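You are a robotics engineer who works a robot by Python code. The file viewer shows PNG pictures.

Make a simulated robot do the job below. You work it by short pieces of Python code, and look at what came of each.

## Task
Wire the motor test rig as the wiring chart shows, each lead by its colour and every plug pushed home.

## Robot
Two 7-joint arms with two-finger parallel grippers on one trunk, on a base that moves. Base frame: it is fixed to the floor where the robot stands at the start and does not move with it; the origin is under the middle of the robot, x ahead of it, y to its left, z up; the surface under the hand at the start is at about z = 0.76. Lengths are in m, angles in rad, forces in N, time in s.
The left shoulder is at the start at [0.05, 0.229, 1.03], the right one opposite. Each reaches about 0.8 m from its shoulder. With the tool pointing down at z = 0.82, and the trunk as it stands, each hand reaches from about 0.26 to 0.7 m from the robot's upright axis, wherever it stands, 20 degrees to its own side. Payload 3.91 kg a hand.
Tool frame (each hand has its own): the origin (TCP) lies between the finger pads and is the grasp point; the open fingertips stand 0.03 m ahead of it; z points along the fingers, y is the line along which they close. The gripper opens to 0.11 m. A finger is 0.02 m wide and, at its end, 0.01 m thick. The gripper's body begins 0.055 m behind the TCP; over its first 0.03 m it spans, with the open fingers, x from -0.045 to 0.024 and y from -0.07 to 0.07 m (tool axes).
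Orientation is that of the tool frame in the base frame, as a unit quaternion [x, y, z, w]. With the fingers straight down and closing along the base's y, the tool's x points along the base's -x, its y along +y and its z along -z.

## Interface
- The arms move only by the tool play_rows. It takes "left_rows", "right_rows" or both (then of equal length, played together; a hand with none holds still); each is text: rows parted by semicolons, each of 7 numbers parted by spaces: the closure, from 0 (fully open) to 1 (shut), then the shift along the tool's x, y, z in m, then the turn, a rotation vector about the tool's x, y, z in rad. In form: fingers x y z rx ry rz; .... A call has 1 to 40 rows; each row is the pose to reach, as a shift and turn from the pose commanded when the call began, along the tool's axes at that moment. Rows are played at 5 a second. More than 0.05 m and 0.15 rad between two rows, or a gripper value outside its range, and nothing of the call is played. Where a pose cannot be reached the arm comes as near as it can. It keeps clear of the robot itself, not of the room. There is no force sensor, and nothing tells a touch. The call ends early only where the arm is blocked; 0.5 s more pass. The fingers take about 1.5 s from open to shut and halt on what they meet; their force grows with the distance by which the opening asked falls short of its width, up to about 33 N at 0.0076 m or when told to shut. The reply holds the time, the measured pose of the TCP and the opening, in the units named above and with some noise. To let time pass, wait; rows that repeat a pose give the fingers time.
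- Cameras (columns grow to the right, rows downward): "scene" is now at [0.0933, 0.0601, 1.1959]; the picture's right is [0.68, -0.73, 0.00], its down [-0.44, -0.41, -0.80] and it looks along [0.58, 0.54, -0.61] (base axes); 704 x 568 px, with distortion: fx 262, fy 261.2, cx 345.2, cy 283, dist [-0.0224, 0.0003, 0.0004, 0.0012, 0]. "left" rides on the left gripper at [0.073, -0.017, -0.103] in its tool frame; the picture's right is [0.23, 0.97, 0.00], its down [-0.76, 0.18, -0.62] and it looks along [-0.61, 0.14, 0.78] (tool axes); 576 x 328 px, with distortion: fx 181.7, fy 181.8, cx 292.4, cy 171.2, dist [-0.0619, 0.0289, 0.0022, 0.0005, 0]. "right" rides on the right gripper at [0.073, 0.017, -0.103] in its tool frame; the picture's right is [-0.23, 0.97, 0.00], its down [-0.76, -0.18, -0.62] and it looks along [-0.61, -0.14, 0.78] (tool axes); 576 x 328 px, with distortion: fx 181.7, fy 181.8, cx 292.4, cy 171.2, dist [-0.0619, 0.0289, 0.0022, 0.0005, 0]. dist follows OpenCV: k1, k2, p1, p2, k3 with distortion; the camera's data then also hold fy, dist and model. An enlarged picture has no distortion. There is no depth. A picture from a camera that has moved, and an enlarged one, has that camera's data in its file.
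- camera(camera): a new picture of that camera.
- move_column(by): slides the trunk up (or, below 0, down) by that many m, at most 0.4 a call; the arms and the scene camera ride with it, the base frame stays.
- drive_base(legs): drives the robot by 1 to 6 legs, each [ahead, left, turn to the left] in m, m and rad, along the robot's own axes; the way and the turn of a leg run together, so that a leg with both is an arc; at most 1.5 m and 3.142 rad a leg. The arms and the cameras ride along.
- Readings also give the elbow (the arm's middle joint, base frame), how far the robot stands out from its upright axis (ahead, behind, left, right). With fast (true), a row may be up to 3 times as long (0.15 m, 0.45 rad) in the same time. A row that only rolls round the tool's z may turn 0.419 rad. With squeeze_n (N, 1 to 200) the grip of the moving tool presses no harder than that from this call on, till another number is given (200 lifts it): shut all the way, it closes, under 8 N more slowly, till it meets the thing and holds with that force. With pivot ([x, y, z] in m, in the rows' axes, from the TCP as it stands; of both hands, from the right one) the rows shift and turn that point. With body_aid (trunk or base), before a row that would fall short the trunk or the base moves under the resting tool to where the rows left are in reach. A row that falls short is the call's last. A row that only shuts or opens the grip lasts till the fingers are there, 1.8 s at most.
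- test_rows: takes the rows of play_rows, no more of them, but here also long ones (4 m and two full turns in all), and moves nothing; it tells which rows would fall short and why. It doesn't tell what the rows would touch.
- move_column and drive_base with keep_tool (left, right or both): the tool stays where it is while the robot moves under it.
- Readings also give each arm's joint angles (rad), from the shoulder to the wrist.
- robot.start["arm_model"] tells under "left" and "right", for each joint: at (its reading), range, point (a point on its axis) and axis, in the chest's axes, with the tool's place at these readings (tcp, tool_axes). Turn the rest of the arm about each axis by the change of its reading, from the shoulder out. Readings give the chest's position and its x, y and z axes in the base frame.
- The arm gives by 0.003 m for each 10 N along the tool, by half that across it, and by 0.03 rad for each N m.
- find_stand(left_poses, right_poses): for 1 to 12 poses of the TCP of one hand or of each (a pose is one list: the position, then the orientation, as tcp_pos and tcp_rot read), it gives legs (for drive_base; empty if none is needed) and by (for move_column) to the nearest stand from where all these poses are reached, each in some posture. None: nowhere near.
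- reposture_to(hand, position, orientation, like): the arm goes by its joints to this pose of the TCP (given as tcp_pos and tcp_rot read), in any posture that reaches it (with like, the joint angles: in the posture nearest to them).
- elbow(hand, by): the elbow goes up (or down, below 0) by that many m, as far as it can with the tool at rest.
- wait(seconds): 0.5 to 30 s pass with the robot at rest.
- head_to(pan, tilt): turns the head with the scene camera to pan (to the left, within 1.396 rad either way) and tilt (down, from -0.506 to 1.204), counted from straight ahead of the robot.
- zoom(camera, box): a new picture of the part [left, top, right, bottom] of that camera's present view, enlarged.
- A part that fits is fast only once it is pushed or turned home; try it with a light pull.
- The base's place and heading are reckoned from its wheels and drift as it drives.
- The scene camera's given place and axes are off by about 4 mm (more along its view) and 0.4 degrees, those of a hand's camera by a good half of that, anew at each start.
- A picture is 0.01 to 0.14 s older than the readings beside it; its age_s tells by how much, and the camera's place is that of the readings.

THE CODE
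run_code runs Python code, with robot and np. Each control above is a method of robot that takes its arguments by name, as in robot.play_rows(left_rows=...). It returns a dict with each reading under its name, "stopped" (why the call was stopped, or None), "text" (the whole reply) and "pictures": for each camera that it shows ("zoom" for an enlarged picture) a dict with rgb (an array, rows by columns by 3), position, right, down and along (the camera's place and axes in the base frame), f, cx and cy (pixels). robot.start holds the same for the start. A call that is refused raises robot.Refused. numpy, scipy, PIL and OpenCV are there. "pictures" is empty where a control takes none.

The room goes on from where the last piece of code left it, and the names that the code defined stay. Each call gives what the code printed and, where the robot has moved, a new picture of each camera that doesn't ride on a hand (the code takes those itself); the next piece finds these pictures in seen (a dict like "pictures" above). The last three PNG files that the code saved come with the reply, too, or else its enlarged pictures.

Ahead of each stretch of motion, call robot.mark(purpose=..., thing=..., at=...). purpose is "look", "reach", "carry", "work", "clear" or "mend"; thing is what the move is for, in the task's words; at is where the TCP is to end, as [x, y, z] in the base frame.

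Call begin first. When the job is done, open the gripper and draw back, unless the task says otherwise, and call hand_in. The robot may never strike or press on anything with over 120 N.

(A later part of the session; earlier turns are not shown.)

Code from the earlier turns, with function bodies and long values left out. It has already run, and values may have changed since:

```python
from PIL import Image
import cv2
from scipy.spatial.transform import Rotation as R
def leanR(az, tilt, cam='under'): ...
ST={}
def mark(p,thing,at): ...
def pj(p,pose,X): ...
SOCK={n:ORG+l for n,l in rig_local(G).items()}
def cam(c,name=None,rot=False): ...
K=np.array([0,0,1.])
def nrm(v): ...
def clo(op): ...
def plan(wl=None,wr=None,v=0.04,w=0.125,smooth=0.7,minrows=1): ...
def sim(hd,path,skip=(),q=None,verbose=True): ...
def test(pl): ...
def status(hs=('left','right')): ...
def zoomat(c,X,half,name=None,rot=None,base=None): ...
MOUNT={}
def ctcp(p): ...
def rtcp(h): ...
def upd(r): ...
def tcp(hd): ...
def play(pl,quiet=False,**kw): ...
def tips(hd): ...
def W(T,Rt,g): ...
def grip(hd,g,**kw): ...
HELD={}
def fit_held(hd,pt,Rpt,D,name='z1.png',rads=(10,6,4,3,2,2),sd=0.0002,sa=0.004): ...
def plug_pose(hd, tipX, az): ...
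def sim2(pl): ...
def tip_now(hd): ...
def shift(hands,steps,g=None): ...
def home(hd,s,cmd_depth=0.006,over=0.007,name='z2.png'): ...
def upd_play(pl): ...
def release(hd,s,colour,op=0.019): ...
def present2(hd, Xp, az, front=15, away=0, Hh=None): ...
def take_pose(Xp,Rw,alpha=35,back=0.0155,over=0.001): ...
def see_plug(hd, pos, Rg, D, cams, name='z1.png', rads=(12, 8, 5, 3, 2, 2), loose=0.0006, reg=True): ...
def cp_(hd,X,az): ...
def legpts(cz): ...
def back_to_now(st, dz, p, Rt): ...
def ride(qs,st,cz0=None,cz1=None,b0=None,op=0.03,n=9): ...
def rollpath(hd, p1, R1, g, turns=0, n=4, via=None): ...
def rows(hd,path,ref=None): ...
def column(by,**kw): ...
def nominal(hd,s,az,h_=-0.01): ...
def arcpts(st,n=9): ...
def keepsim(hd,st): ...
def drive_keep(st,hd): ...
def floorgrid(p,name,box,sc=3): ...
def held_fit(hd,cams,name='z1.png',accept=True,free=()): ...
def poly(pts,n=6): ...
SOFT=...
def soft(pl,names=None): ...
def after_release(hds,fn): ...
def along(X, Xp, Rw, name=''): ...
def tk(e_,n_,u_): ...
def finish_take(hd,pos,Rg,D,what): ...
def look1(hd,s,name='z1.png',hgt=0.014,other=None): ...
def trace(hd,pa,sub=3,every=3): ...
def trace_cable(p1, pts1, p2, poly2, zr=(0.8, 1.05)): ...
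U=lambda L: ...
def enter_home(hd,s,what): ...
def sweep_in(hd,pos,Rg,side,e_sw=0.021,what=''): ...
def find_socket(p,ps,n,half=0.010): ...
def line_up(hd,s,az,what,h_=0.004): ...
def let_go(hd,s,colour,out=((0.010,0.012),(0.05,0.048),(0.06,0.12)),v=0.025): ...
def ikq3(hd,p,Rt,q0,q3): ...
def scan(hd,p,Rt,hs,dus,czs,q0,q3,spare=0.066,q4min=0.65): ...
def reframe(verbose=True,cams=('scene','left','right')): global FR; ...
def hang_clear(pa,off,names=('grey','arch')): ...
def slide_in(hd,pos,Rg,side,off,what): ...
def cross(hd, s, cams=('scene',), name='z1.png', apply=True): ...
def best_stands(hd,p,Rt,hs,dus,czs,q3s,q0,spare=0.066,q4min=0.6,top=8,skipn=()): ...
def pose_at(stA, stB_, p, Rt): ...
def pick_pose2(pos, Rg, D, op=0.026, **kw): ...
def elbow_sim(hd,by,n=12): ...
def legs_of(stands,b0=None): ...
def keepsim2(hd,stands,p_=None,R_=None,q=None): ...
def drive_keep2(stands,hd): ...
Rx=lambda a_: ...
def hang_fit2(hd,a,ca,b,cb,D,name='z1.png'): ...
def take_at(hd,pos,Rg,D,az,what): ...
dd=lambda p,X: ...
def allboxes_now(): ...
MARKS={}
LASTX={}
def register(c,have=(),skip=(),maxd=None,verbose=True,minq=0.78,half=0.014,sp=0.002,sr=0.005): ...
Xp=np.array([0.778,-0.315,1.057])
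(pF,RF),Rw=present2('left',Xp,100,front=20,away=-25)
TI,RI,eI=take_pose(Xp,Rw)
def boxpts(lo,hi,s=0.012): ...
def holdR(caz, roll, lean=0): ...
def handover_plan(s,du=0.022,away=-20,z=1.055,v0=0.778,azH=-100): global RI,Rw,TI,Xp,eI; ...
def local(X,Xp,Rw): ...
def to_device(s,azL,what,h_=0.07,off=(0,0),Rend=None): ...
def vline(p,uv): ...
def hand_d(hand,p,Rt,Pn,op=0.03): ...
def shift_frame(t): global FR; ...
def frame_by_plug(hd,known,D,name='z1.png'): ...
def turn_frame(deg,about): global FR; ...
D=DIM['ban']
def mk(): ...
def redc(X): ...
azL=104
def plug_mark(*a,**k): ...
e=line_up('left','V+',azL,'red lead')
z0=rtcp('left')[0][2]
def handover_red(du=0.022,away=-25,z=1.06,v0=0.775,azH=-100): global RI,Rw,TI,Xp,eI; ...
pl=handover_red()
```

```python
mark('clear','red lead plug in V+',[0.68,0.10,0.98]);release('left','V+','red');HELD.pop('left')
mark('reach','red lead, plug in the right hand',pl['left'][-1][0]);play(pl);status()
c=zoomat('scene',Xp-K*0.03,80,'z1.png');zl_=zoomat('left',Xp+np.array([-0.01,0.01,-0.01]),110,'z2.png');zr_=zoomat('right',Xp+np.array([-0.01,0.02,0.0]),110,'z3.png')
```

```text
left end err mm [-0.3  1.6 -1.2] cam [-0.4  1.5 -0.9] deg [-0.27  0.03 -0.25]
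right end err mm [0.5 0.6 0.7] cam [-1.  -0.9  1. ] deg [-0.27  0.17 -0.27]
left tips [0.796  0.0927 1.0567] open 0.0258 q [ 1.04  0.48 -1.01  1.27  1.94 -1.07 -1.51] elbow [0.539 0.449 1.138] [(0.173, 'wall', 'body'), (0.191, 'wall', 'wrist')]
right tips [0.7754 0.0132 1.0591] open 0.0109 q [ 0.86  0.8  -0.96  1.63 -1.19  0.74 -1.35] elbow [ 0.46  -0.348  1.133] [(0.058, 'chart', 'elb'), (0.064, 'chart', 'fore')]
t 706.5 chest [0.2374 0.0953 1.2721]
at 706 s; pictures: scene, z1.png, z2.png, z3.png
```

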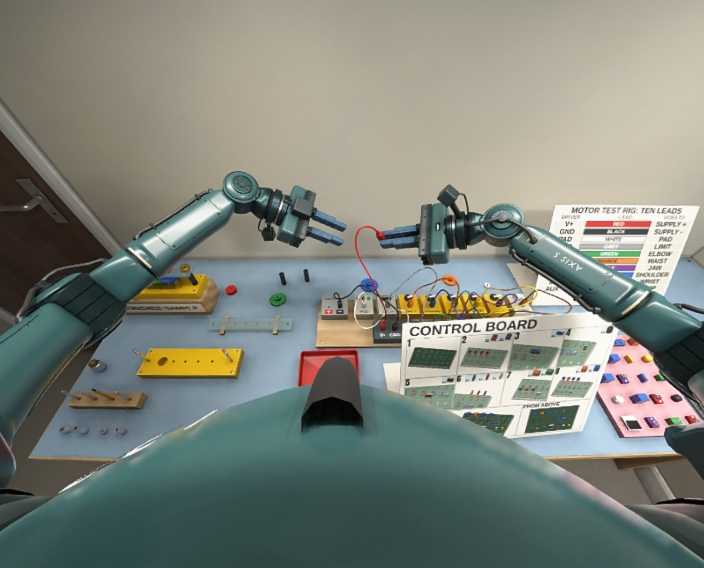

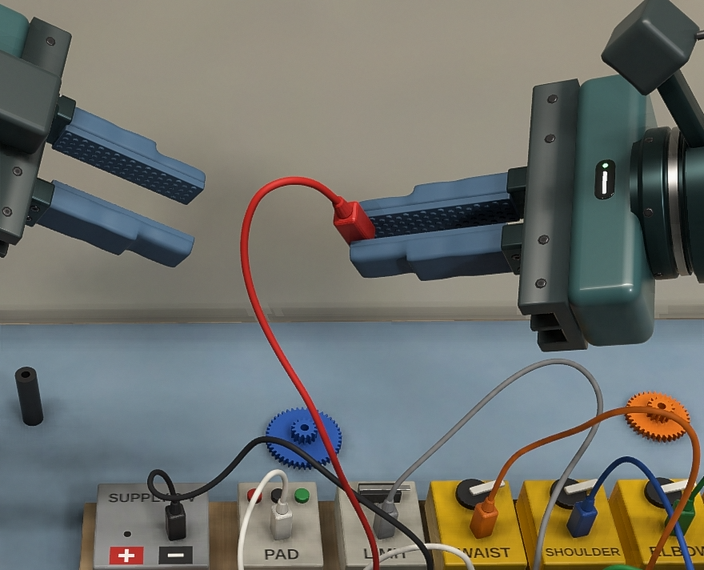

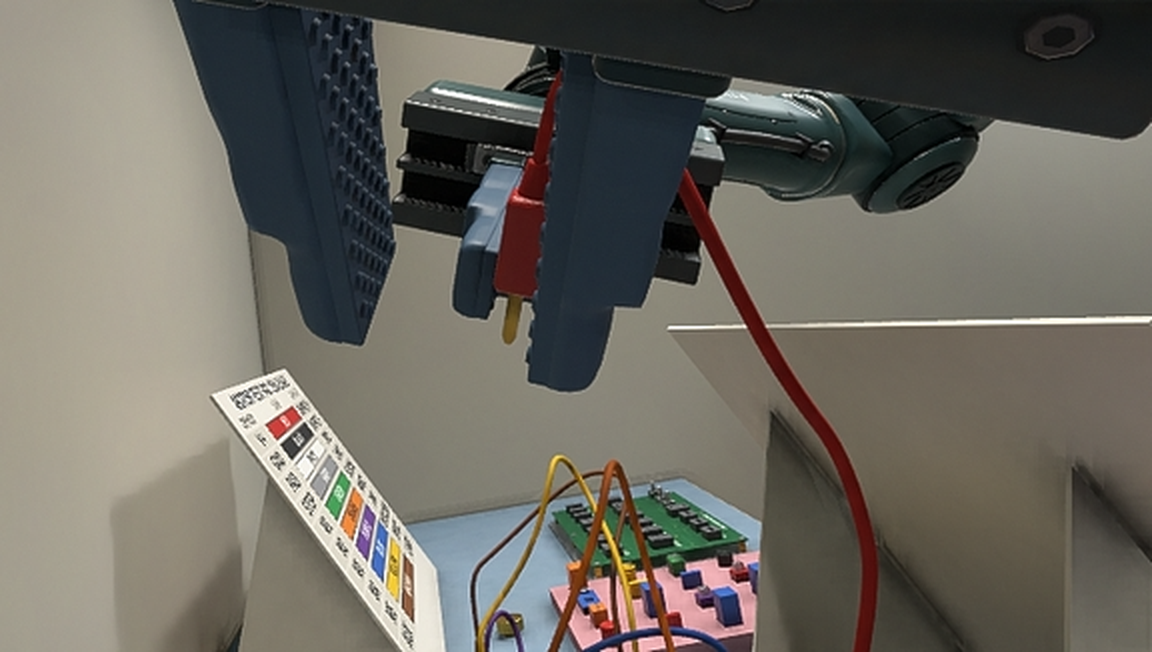

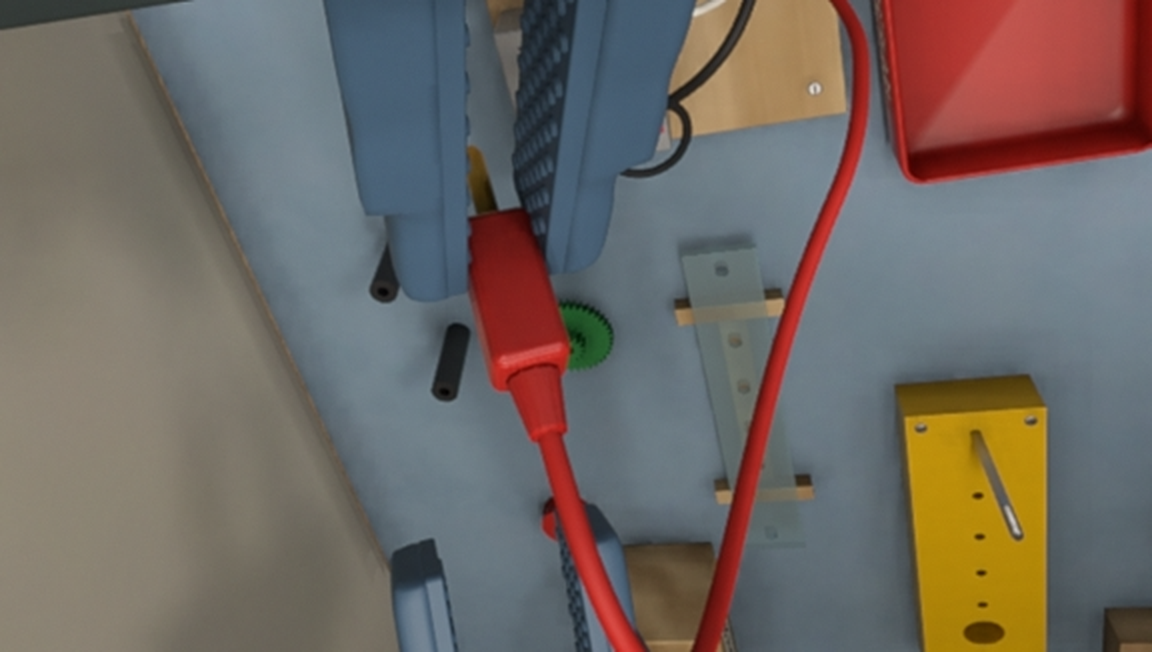

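```python
MARKS['left']=[];MARKS['scene']=['WAIST','GND']
pos,Rg=see_plug('left',Xp,Rw,D,['scene'],name='z3.png');print((pos-Xp)*1000)
if np.linalg.norm(pos-Xp)<0.006:
    slide_in('left',pos,Rg,-1,0.016,'red lead, plug in the right hand')
    c=zoomat('scene',Xp,60,'z1.png');zl_=zoomat('left',Xp+np.array([-0.005,0.005,0.0]),100,'z2.png')
```

```text
left no sockets
left not registered
seen - expected mm [-0.3 -3.2 -0.2] turn [-0.7 -0.   0.5] support [0.8, 0.71]
[ 0.6685 -4.7674  0.2419]
left 7 rows; ikerr 0.0000 q end [ 1.07  0.4  -1.08  1.38  1.83 -0.94 -1.3 ] elbow [0.552 0.427 1.14 ] [((0.171, 6), ('chart', 'finger')), ((0.174, 0), ('wall', 'body')), ((0.183, 6), ('chart', 'body')), ((0.192, 0), ('wall', 'wrist'))]
hands apart (0.008, 6, 'left', 'finger') grip distance [0.1  0.08 0.07 0.06 0.04 0.04 0.03] max 0.096
test: every row is in reach
left end err mm [1.6 0.7 0. ] cam [-0.7  0.2 -0.6] deg [-0.19  0.29  0.03]
at 708 s; pictures: scene, z3.png, z1.png, z2.png
```

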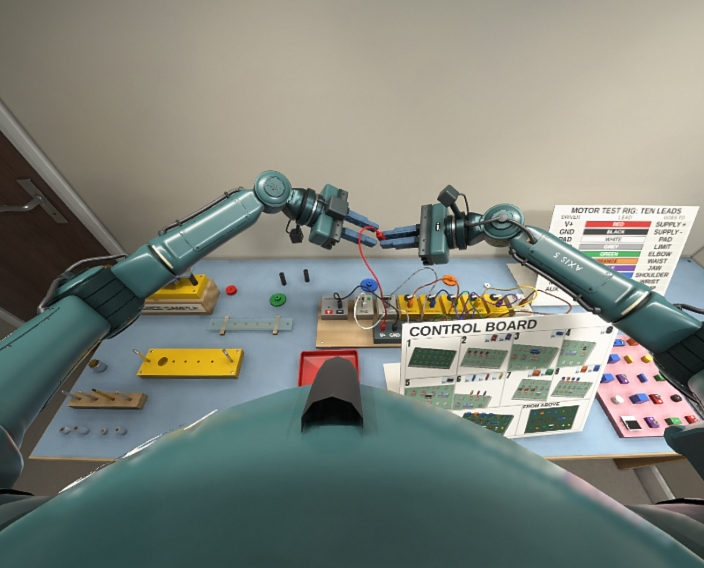

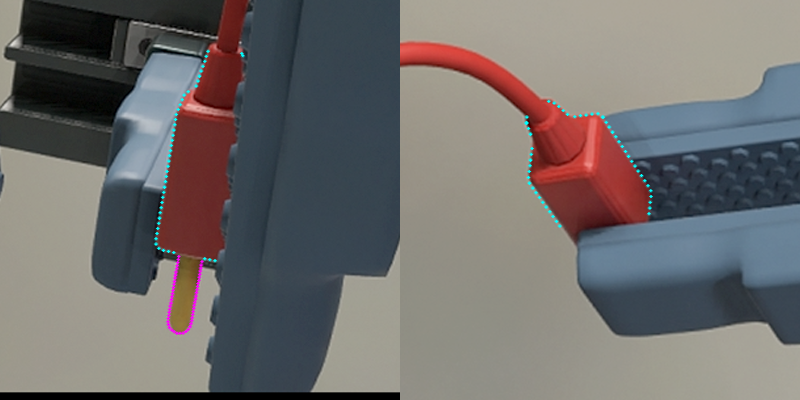

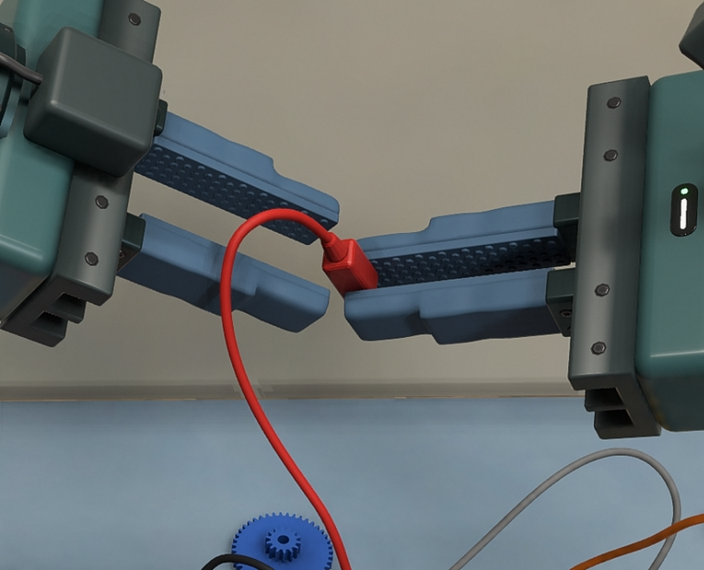

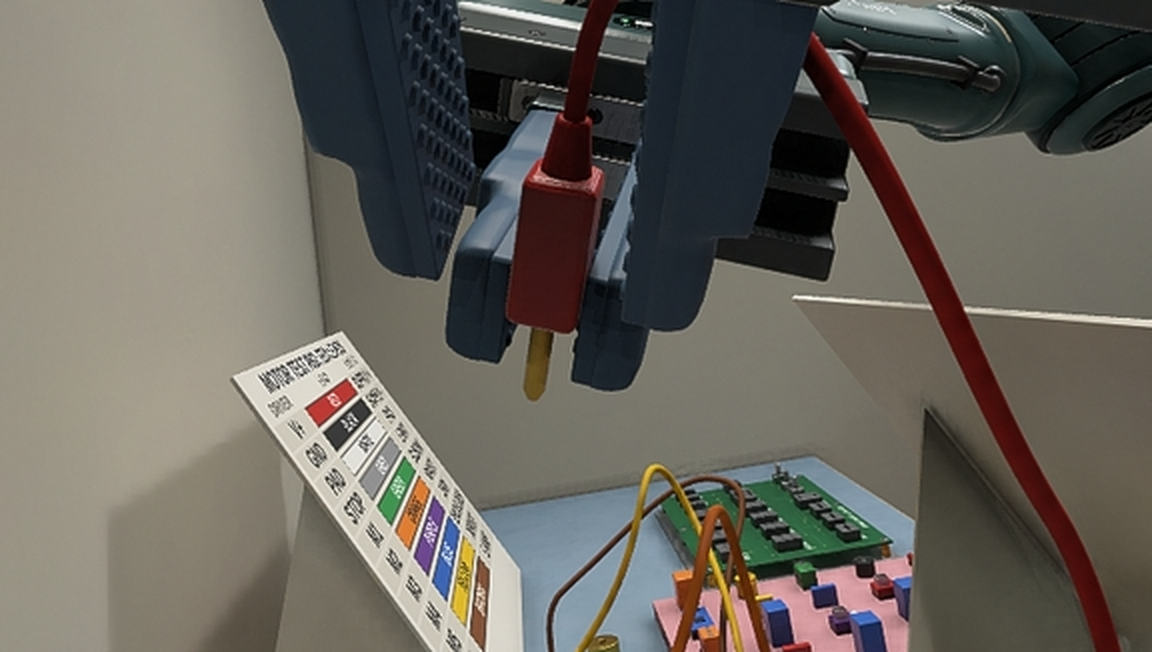

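```python
pos,Rg,pt,Rpt=finish_take('left',pos,Rg,D,'red lead, plug in the right hand')
if 0.0103<ST['left_opening']<0.0118:
    mark('clear','red lead, right hand lets go',tcp('right')[0]);grip('right',clo(0.026));HELD.pop('right')
    fit_held('left',pt,Rpt,D,'z3.png')
```

```text
expected [ 2.2 -0.  52.3] seen [ 1.8 -0.3 51. ] support 0.74
left end err mm [-1.5  0.7 -1. ] cam [-1.4 -1.1 -1.1] deg [-0.05  0.01 -0.08]
expected [ 9.7 -0.  42.1] seen [10.1  0.8 41.4] support 0.75
gripped 0.0109 0.0111
left held: front [10.18  0.02 41.82] alpha 34.3 side -0.1 support 0.67 open 0.0111
at 711 s; pictures: scene, z1.png, z2.png, z3.png
```

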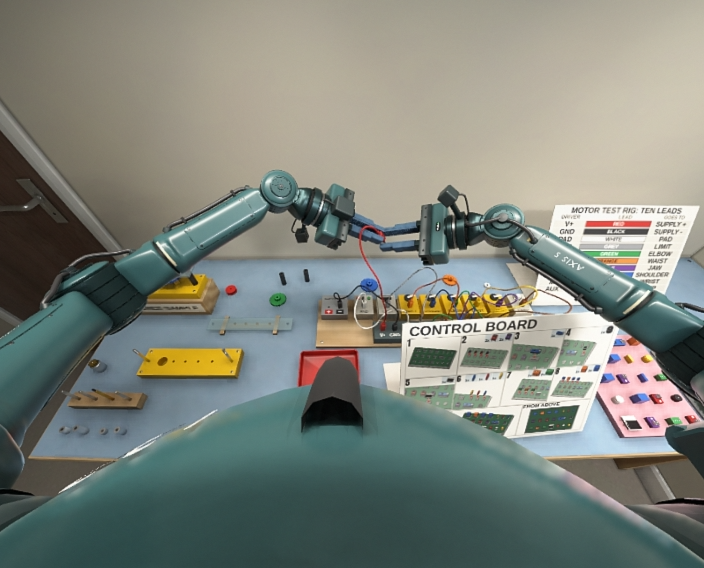

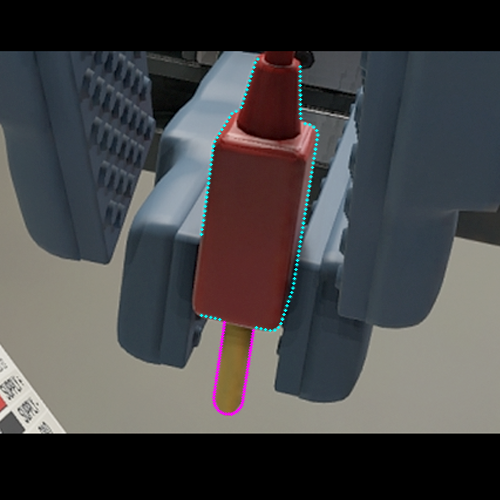

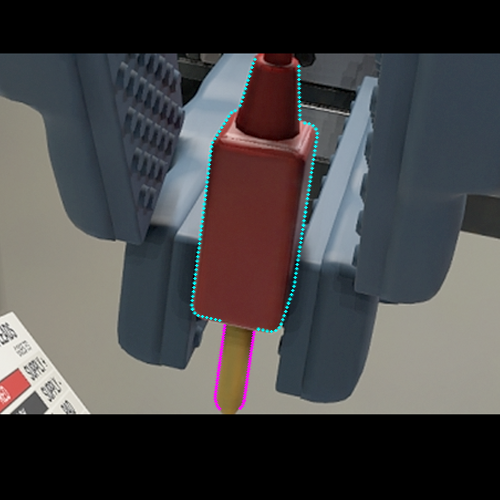

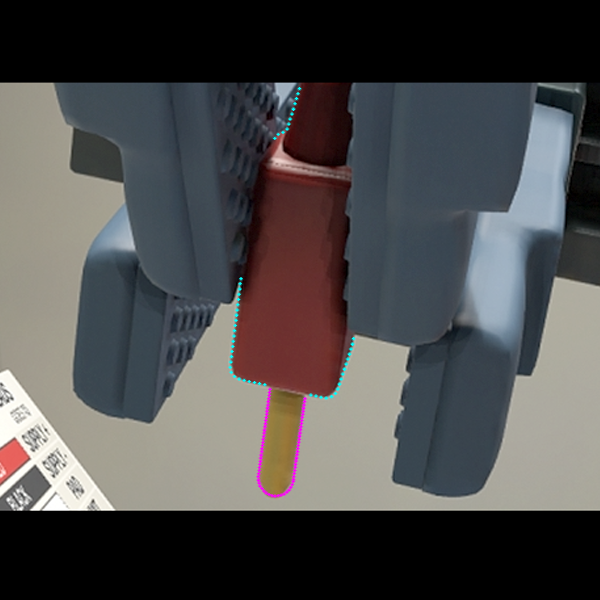

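```python
azL=104;S=SOCK['S+']
pl0,Rl0=tcp('left');pr0,Rr0=tcp('right');u0=tips('right')[1]
pL,RLp=plug_pose('left',S+[0,0.012,0.07],azL)
RE=leanR(-105,42,'top')
wr=[(pr0-0.04*Rr0[:,2]+K*0.008,Rr0,clo(0.026)),W([0.775,u0-0.10,1.10],leanR(-100,58,'top'),clo(0.04)),W([0.775,-0.19,1.135],leanR(-102,48,'top'),clo(0.06)),W([0.77,-0.27,1.14],RE,clo(0.08))]
wl=[(pl0+[0,0.004,0],Rl0,1),(pl0*0.5+pL*0.5+[0,0.015,0.02],R.from_matrix([Rl0,RLp]).mean().as_matrix(),1),(pL+[0,0.003,0.03],RLp,1),(pL,RLp,1)]
pl=plan(wl=wl,wr=wr,v=0.035);sim2(pl);test(pl);soft(pl,['arch','black']);sim('left',pl['left']+[plug_pose('left',S-K*0.014,azL)+(1,)])
p_,R_=pl['right'][-1][:2];cpos=p_+R_@MOUNT['right'][0];cR=R_@MOUNT['right'][1];print(cpos)
g=cam('right')
print({n:np.round(pj(g,(cpos,cR),SOCK[n])).astype(int).tolist() for n in SOCK})
```

```text
left 12 rows; ikerr 0.0000 q end [ 1.07  0.54 -1.37  1.32  1.55 -0.91 -0.7 ] elbow [0.535 0.462 1.142] [((0.097, 11), ('devices', 'finger')), ((0.123, 11), ('knobs', 'finger')), ((0.152, 11), ('post1', 'cam')), ((0.153, 11), ('tray', 'finger'))]
right 12 rows; ikerr 0.0000 q end [ 1.28  1.08 -0.99  1.19 -1.13  1.56 -1.19] elbow [ 0.439 -0.402  1.236] [((0.065, 0), ('chart', 'elb')), ((0.069, 0), ('chart', 'fore')), ((0.095, 0), ('chart', 'body')), ((0.111, 0), ('chart', 'wrist'))]
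hands apart (0.004, 0, 'left', 'finger') grip distance [0.03 0.05 0.09 0.14 0.19 0.25 0.31 0.36 0.41 0.45 0.48 0.49] max 0.490
test: every row is in reach
left arch (0.173, 0, 'finger') end (0.241, 11, 'finger')
left black (0.034, 11, 'finger') end (0.034, 11, 'finger')
right arch (0.076, 0, 'body') end (0.185, 11, 'finger')
right black (0.108, 0, 'finger') end (0.326, 11, 'finger')
left 13 rows; ikerr 0.0000 q end [ 0.95  0.4  -1.38  1.07  1.56 -0.8  -0.88] elbow [0.53  0.424 1.104] [((0.013, 12), ('devices', 'finger')), ((0.069, 12), ('knobs', 'finger')), ((0.084, 12), ('devices', 'body')), ((0.102, 12), ('tray', 'body'))]
[ 0.7801 -0.3083  1.2894]
{'V+': [254, 96], 'GND': [258, 106], 'dPAD': [263, 115], 'STOP': [267, 125], 'M1': [272, 135], 'M2': [276, 145], 'M3': [281, 155], 'M4': [286, 165], 'M5': [290, 176], 'AUX': [295, 187], 'S+': [258, 43], 'S-': [262, 52], 'PAD': [271, 71], 'LIMIT': [280, 90], 'WAIST': [290, 109], 'SHOULDER': [299, 129], 'ELBOW': [309, 150], 'WRIST': [319, 171], 'JAW': [330, 193], 'LAMP': [341, 218]}
at 711 s; pictures: scene
```

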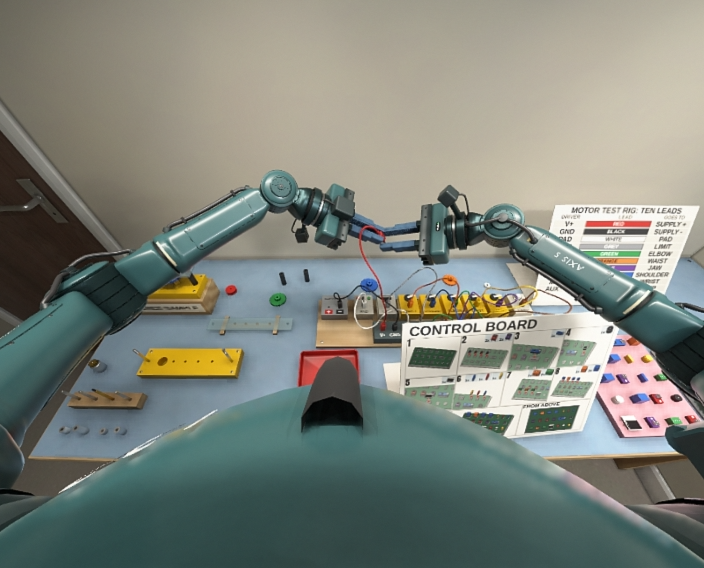

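```python
RE=leanR(-98,54,'top')
wr=[(pr0-0.04*Rr0[:,2]+K*0.008,Rr0,clo(0.026)),W([0.782,u0-0.10,1.10],leanR(-100,62,'top'),clo(0.045)),W([0.80,-0.20,1.125],leanR(-99,56,'top'),clo(0.08)),W([0.82,-0.30,1.13],RE,0.0)]
pl=plan(wl=wl,wr=wr,v=0.035);qs=sim2(pl);r=test(pl);soft(pl,['arch','black'])
p_,R_=pl['right'][-1][:2];cpos=p_+R_@MOUNT['right'][0];cR=R_@MOUNT['right'][1];print(cpos)
print({n:np.round(pj(g,(cpos,cR),SOCK[n])).astype(int).tolist() for n in SOCK})
```

```text
left 13 rows; ikerr 0.0000 q end [ 1.07  0.54 -1.37  1.32  1.55 -0.91 -0.7 ] elbow [0.535 0.462 1.142] [((0.097, 12), ('devices', 'finger')), ((0.123, 12), ('knobs', 'finger')), ((0.152, 12), ('post1', 'cam')), ((0.153, 12), ('tray', 'finger'))]
right 13 rows; ikerr 0.0023 q end [ 1.51  0.63 -1.06  0.13 -1.14  1.88 -1.8 ] elbow [ 0.542 -0.308  1.266] [((0.065, 0), ('chart', 'elb')), ((0.069, 0), ('chart', 'fore')), ((0.095, 0), ('chart', 'body')), ((0.111, 0), ('chart', 'wrist'))]
hands apart (0.004, 0, 'left', 'finger') grip distance [0.03 0.05 0.09 0.14 0.2  0.25 0.3  0.36 0.41 0.45 0.48 0.5  0.51] max 0.514
test: right hand would fall short: row 13 (row 13: the arm is stretched; short by 0.004 m and 0.0 rad; no clear posture reaches the last pose from here; it does with the base 0.1 m ahead and 0.0 to the left; it does with the tool turned by [0.035, -0.14, -0.209] rad about the base axes; with body_aid the robot looks for a place from which the rows are in reach)
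left arch (0.173, 0, 'finger') end (0.241, 12, 'finger')
left black (0.034, 12, 'finger') end (0.034, 12, 'finger')
right arch (0.076, 0, 'body') end (0.2, 12, 'finger')
right black (0.108, 0, 'finger') end (0.347, 12, 'finger')
[ 0.8305 -0.3668  1.269 ]
{'V+': [253, 115], 'GND': [255, 124], 'dPAD': [257, 133], 'STOP': [260, 142], 'M1': [262, 151], 'M2': [264, 161], 'M3': [267, 172], 'M4': [269, 183], 'M5': [272, 194], 'AUX': [275, 205], 'S+': [266, 72], 'S-': [268, 79], 'PAD': [272, 95], 'LIMIT': [278, 113], 'WAIST': [283, 131], 'SHOULDER': [289, 150], 'ELBOW': [295, 171], 'WRIST': [301, 193], 'JAW': [309, 218], 'LAMP': [317, 246]}
at 711 s; pictures: scene
```

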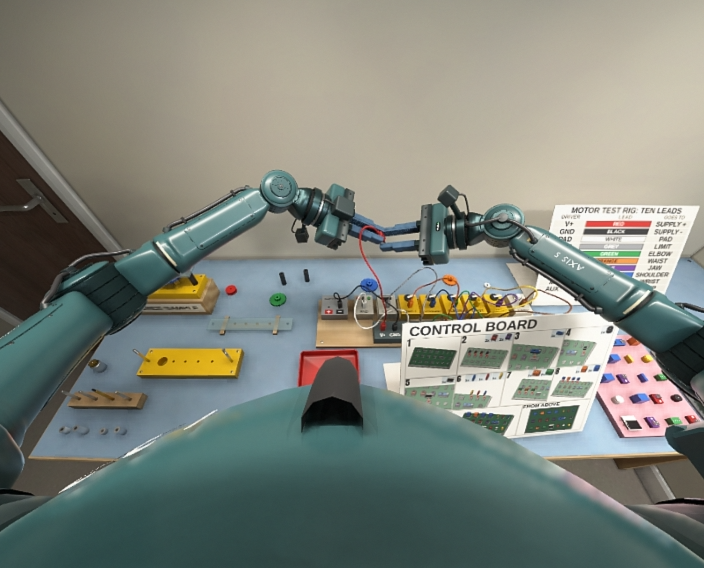

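```python
RE=leanR(-110,44,'top')
wr=[(pr0-0.04*Rr0[:,2]+K*0.008,Rr0,clo(0.026)),W([0.776,u0-0.10,1.10],leanR(-101,60,'top'),clo(0.045)),W([0.778,-0.21,1.125],leanR(-105,50,'top'),clo(0.08)),W([0.78,-0.32,1.13],RE,0.0)]
pl=plan(wl=wl,wr=wr,v=0.035);qs=sim2(pl);test(pl);soft(pl,['arch','black'])
if qs['right'][-1][3]>0.6:
    mark('carry','red lead to SUPPLY +',pL);play(pl);status()
    MARKS['left']=['S-'];MARKS['scene']=['WAIST','GND','LIMIT'];LASTX.pop('left',None)
    oL=held_fit('left',['scene'],accept=False)
    l=cam('left','z2.png',True);c=zoomat('scene',[0.76,0.07,0.88],70,'z3.png')
```

```text
left 13 rows; ikerr 0.0000 q end [ 1.07  0.54 -1.37  1.32  1.55 -0.91 -0.7 ] elbow [0.535 0.462 1.142] [((0.097, 12), ('devices', 'finger')), ((0.123, 12), ('knobs', 'finger')), ((0.152, 12), ('post1', 'cam')), ((0.153, 12), ('tray', 'finger'))]
right 13 rows; ikerr 0.0000 q end [ 1.26  1.08 -0.97  1.02 -1.12  1.57 -1.28] elbow [ 0.438 -0.403  1.234] [((0.065, 0), ('chart', 'elb')), ((0.069, 0), ('chart', 'fore')), ((0.095, 0), ('chart', 'body')), ((0.111, 0), ('chart', 'wrist'))]
hands apart (0.004, 0, 'left', 'finger') grip distance [0.03 0.05 0.1  0.15 0.2  0.26 0.31 0.37 0.42 0.46 0.49 0.52 0.53] max 0.530
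test: every row is in reach
left arch (0.173, 0, 'finger') end (0.241, 12, 'finger')
left black (0.034, 12, 'finger') end (0.034, 12, 'finger')
right arch (0.076, 0, 'body') end (0.204, 12, 'finger')
right black (0.108, 0, 'finger') end (0.349, 12, 'finger')
left end err mm [-1.1 -0.4 -1.7] cam [-0.7 -0.6 -1.2] deg [ 0.17 -0.07 -0.18]
right end err mm [ 0.5 -0.9  0.5] cam [-0.7  0.6  1.1] deg [ 0.01 -0.12 -0.02]
left tips [0.7874 0.1473 0.9025] open 0.0111 q [ 1.05  0.54 -1.35  1.32  1.53 -0.92 -0.7 ] elbow [0.531 0.463 1.141] [(0.095, 'devices', 'finger'), (0.122, 'knobs', 'finger')]
right tips [ 0.78 -0.32  1.13] open 0.1099 q [ 1.25  1.07 -0.94  1.02 -1.14  1.58 -1.28] elbow [ 0.439 -0.399  1.232] [(0.149, 'chart', 'finger'), (0.154, 'chart', 'body')]
t 713.8 chest [0.2368 0.094  1.2725]
left reg shift mm [ 0.3 -1.3 -1.5] deg [ 0.16  0.01 -0.03] S+(0.93,0.1px) S-(0.77,0.7px)
scene reg shift mm [ 0.1 -0.6 -0.3] deg [ 0.07 -0.01 -0.03] S+(0.94,0.1px) WAIST(0.82,0.3px) GND(0.76,0.3px) LIMIT(0.78,0.2px)
left in tool [10.3  0.  41.5] was [10.18  0.02 41.82] alpha 33.7 axis [ 0.007 -0.005 -1.   ] support [0.68, 0.34]
at 714 s; pictures: scene, z1.png, z2.png, z3.png
```

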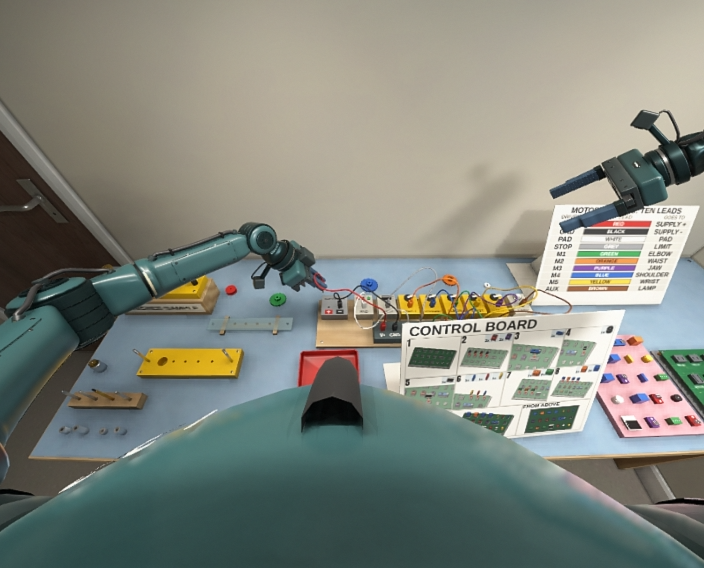

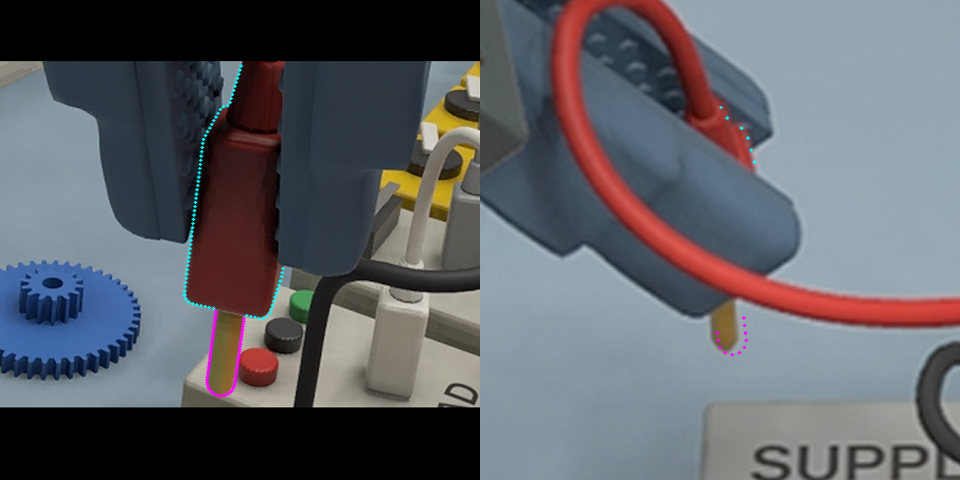

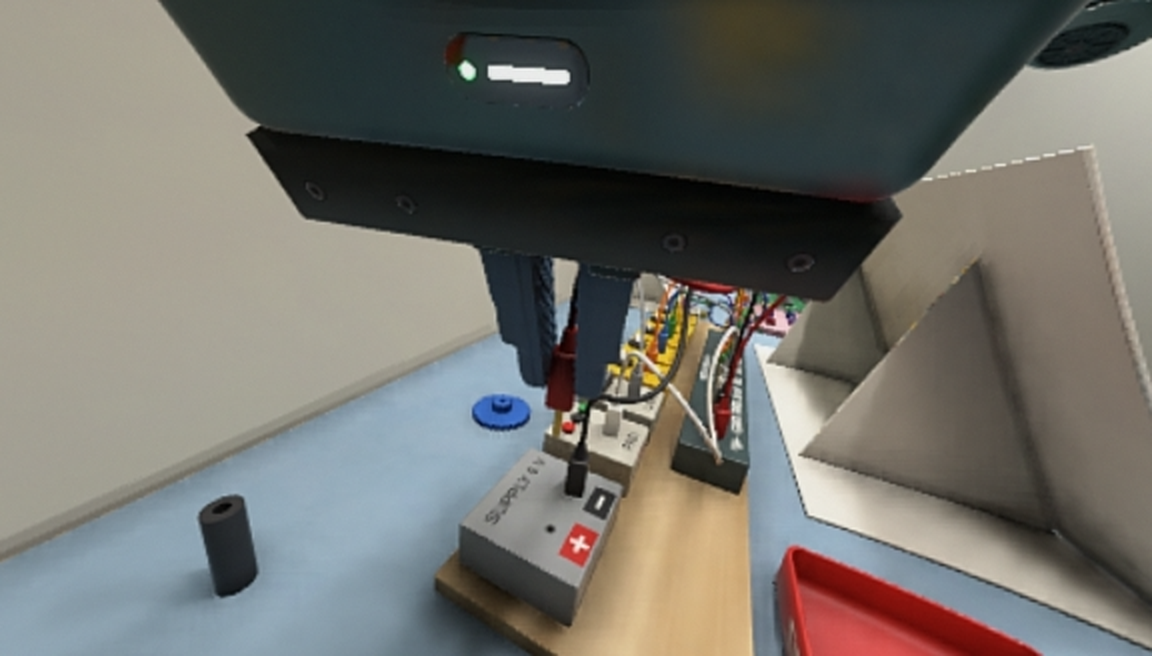

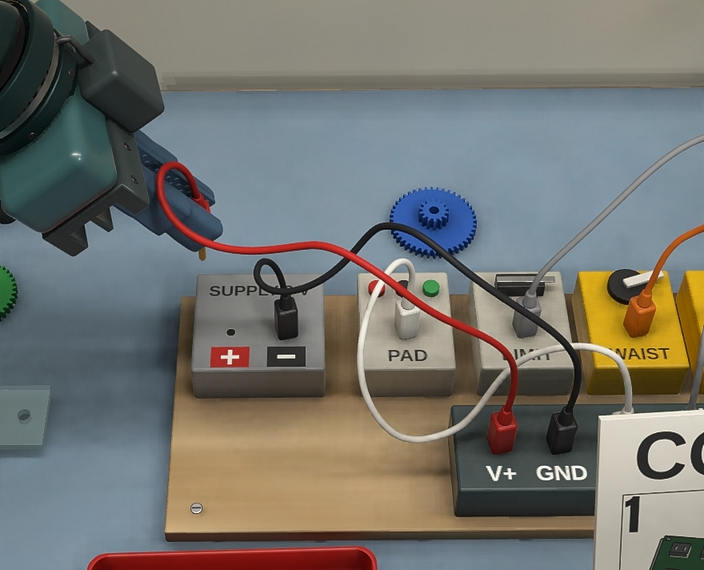

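```python
vd=nrm(oL[1]+oL[2][:,2]*0.012-MOUNT['left'][0])
HELD['left'].update(pos=oL[1]-0.0005*vd,R=oL[2]);OTHER='scene'
MARKS['left']=['S-','V+'];register('left')
wl=[cp_('left',S+[0.0,0.007,0.03],azL),cp_('left',S+[0,0,0.009],azL)]
pl=plan(wl=wl,v=0.016,smooth=0.3);test(pl)
mark('carry','red lead to SUPPLY +',wl[-1][0]);play(pl)
for m in (['S-'],['V+'],['S-','V+'],['S-','V+','PAD']):
    MARKS['left']=m;LASTX.pop('left',None);register('left');t_,ax=tip_now('left');print(m,((t_-S)*1000).round(2))
MARKS['left']=['S-','V+'];LASTX.pop('left',None);register('left');MARKS['scene']=['S-','GND','V+']
e=look1('left','S+',hgt=0.02)
l=cam('left','z2.png',True);c=zoomat('scene',[0.76,0.08,0.84],60,'z3.png')
```

```text
left reg shift mm [ 0.3 -1.  -1.2] deg [ 0.16  0.02 -0.09] S+(0.93,0.2px) S-(0.76,0.9px) V+(0.73,0.1px)
test: every row is in reach
left end err mm [-0.3  0.9 -0.9] cam [-0.3 -0.3 -1.5] deg [-0.13 -0.05 -0.04]
left reg shift mm [ 0.9 -0.8 -0.9] deg [ 0.15 -0.02 -0.  ] S+(0.88,0.1px) S-(0.77,0.7px)
['S-'] [ 0.87 -0.03  9.18]
left reg shift mm [ 0.7 -0.3 -0.4] deg [ 0.2  -0.12 -0.1 ] S+(0.88,0.0px) V+(0.69,0.1px)
['V+'] [0.64 0.48 9.65]
left reg shift mm [ 0.9 -0.4 -0.5] deg [ 0.2  -0.05 -0.12] S+(0.88,0.1px) S-(0.78,0.9px) V+(0.68,0.1px)
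['S-', 'V+'] [0.72 0.33 9.51]
left reg shift mm [-0.   0.2 -0.8] deg [ 0.07 -0.39 -0.06] S+(0.88,0.1px) S-(0.78,1.6px) V+(0.70,0.5px) PAD(0.78,3.1px)
['S-', 'V+', 'PAD'] [0.5  0.77 9.87]
left reg shift mm [ 0.9 -0.4 -0.6] deg [ 0.19 -0.04 -0.13] S+(0.87,0.1px) S-(0.78,0.8px) V+(0.69,0.1px)
left no sockets
scene no sockets
left S+ tip-socket mm [0.72 0.6  9.5 ] axis [-0.002 -0.005 -1.   ] by ['S-', 'V+']
at 715 s; pictures: scene, z1.png, z2.png, z3.png
```

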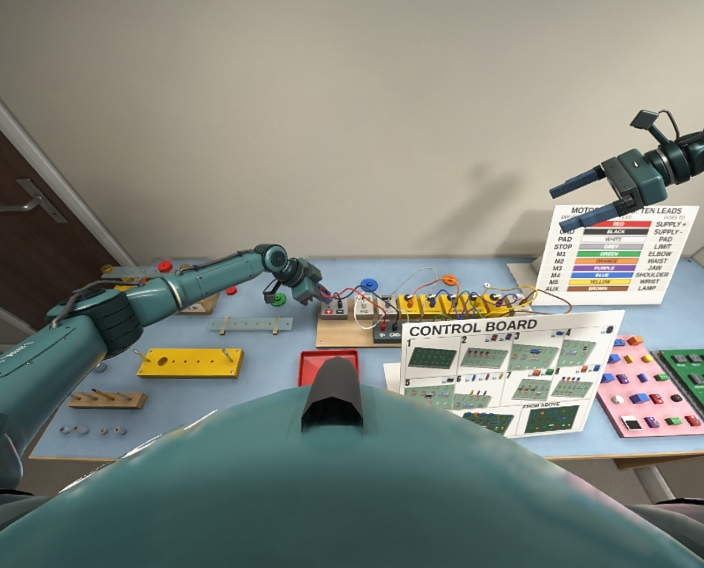

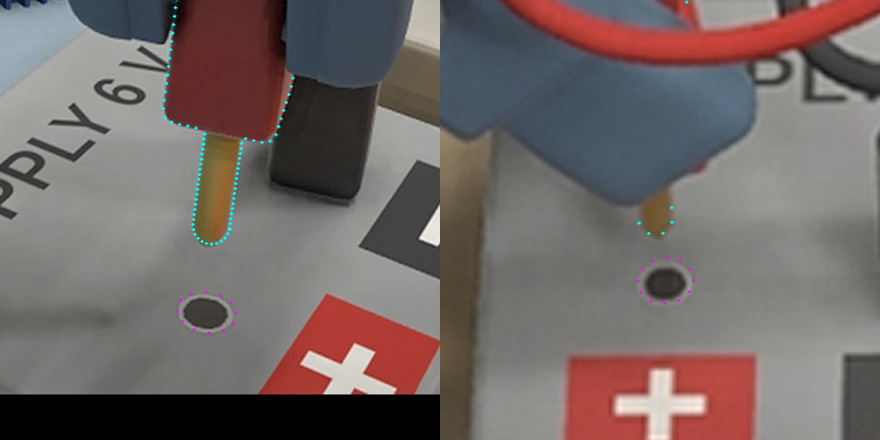

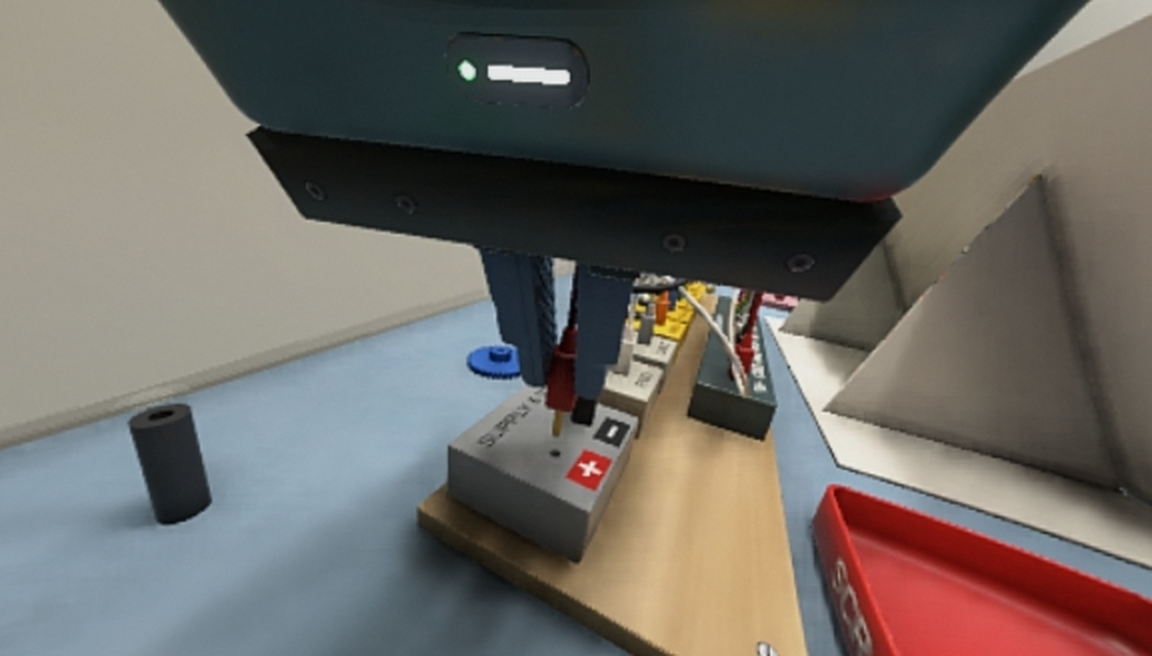

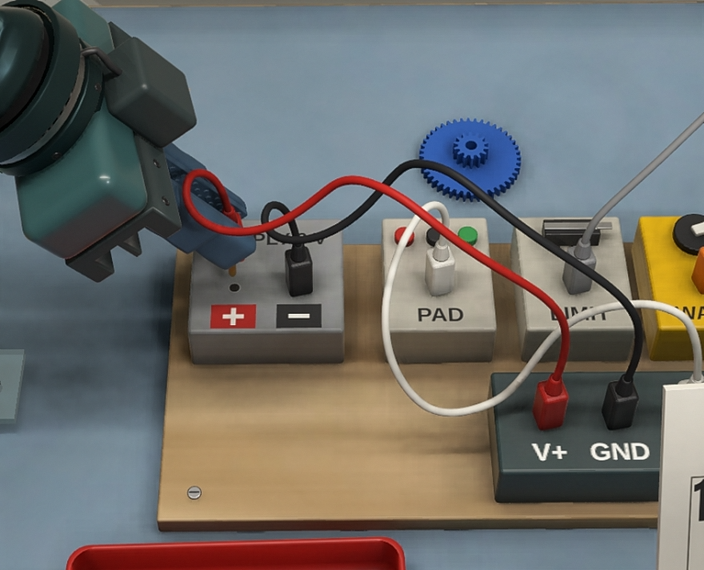

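```python
e=line_up('left','S+',azL,'red lead')
if np.linalg.norm(e[:2])<0.0012 and 0.002<e[2]<0.006: print(enter_home('left','S+','red lead'))
status(['left'])
```

```text
left no sockets
scene no sockets
left S+ tip-socket mm [-0.85  0.49  3.99] axis [-0.002  0.004 -1.   ] by ['S-', 'V+']
with the socket itself [-0.62  1.01  4.78]
left no sockets
scene no sockets
left S+ tip-socket mm [ 0.35  1.21 -4.27] axis [ 0.001  0.003 -1.   ] by ['S-', 'V+']
not entered
False
left tips [0.788  0.1341 0.8276] open 0.0111 q [ 0.96  0.41 -1.38  1.1   1.54 -0.82 -0.83] elbow [0.532 0.427 1.113] [(0.022, 'devices', 'finger'), (0.071, 'knobs', 'finger')]
t 717.4 chest [0.2365 0.0941 1.2726]
at 717 s; pictures: scene, z1.png, z2.png
```

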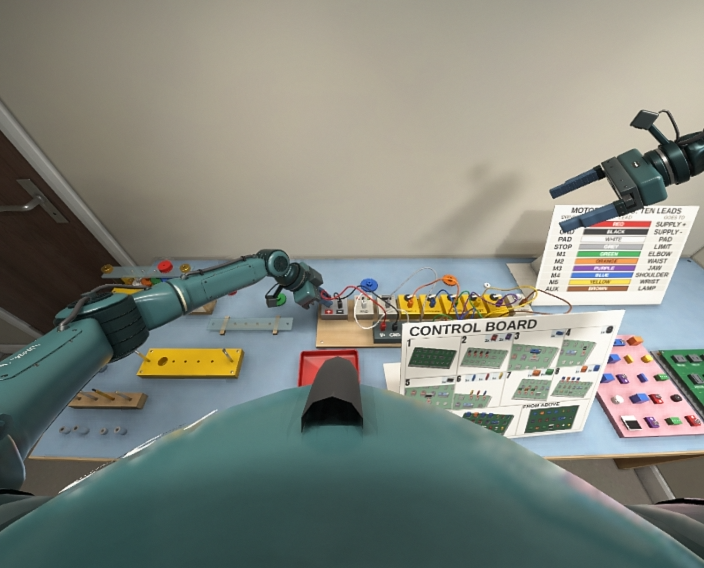

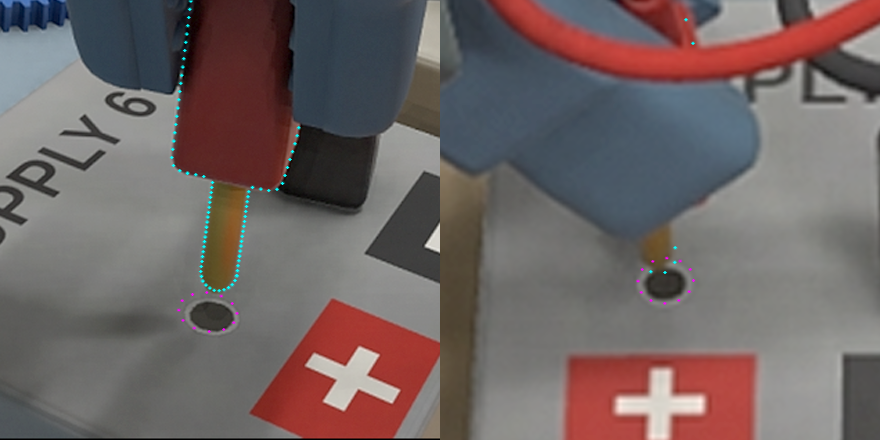

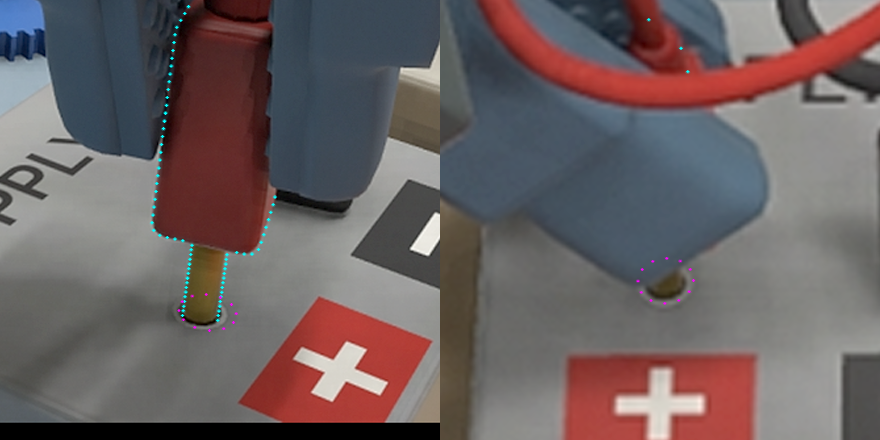

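```python
MARKS['left']=['V+']
mark('work','red lead plug into SUPPLY +',tcp('left')[0]-K*0.012)
print(home('left','S+',name='z1.png'));status(['left'])
```

```text
left give mm [-0.5  2.9  6.7]
left no sockets
left S+ tip-socket mm [ -0.03  -0.61 -15.84] axis [ 0.003  0.002 -1.   ] by ['V+']
left give mm [-0.5  2.6 -1.8]
left no sockets
scene no sockets
left S+ tip-socket mm [ -0.11  -0.31 -16.15] axis [ 0.001  0.005 -1.   ] by ['V+']
pressed depth 15.84, after the pull 16.15, pin 16.7
-0.0005543135154759196
left tips [0.788  0.1341 0.8185] open 0.0111 q [ 0.95  0.4  -1.38  1.07  1.54 -0.81 -0.86] elbow [0.533 0.425 1.104] [(0.01, 'devices', 'finger'), (0.07, 'knobs', 'finger')]
t 719.6 chest [0.2374 0.095  1.2711]
at 720 s; pictures: scene, z1.png
```

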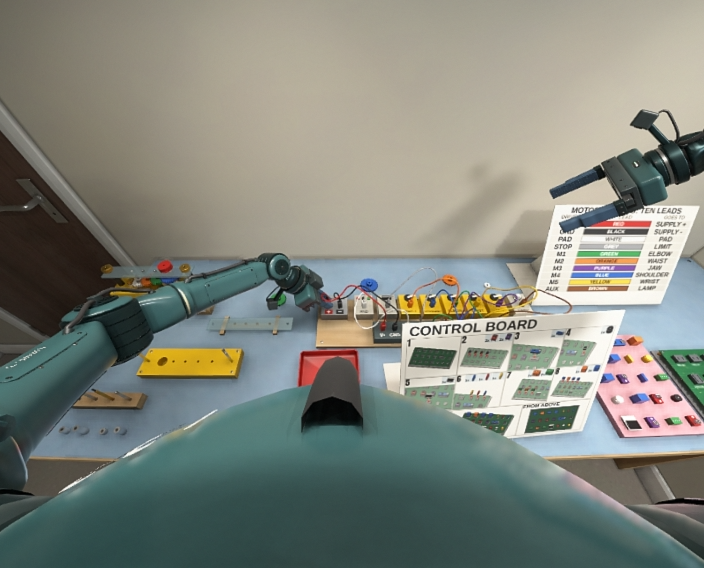

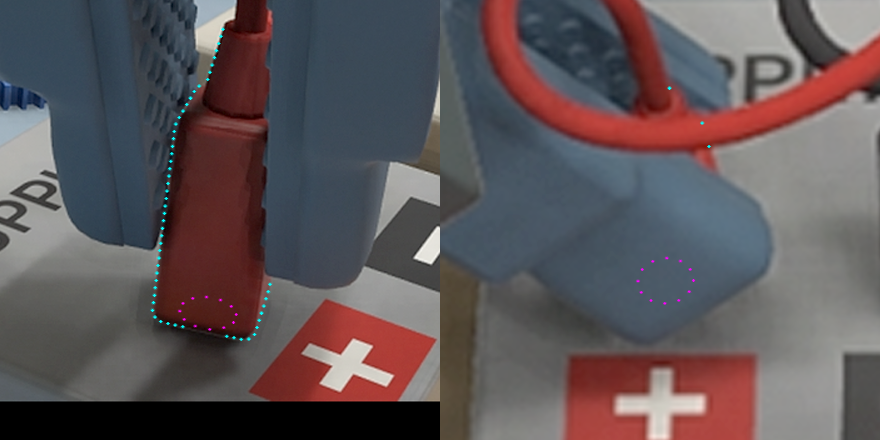

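```python
zb=zoomat('left',S+K*0.004,48);z0=np.mean([ctcp(cam('left'))[0] for i in range(4)],0)
upd_play(shift(['left'],[np.array([-0.0004,0.0023,0.0])]))
z1_=np.mean([ctcp(cam('left'))[0] for i in range(4)],0);print('hand moved mm',((z1_-z0)*1000).round(2),'cmd-meas',((tcp('left')[0]-z1_)*1000).round(2))
za=zoomat('left',S+K*0.004,48)
im=np.concatenate([cv2.resize(x['rgb'][::-1,::-1][40:300,170:430],None,fx=2.4,fy=2.4,interpolation=cv2.INTER_CUBIC) for x in (zb,za)],1);Image.fromarray((255*(im/255.)**0.7).astype(np.uint8)).save('z1.png')
for m in (['V+'],['V+','LIMIT'],['V+','GND']):
    MARKS['left']=m;e2=look1('left','S+',None,other=False)
```

```text
left give mm [-0.1  0.6 -1.8]
hand moved mm [0.44 0.09 0.84] cmd-meas [0.75 0.68 1.74]
left no sockets
left S+ tip-socket mm [ -0.15  -0.19 -16.06] axis [ 0.001  0.001 -1.   ] by ['V+']
left no sockets
left S+ tip-socket mm [ -0.     0.27 -15.7 ] axis [ 0.002  0.001 -1.   ] by ['V+', 'LIMIT']
left no sockets
left S+ tip-socket mm [ -0.16  -0.19 -16.05] axis [ 0.001  0.001 -1.   ] by ['V+']
at 721 s; pictures: scene, z1.png
```

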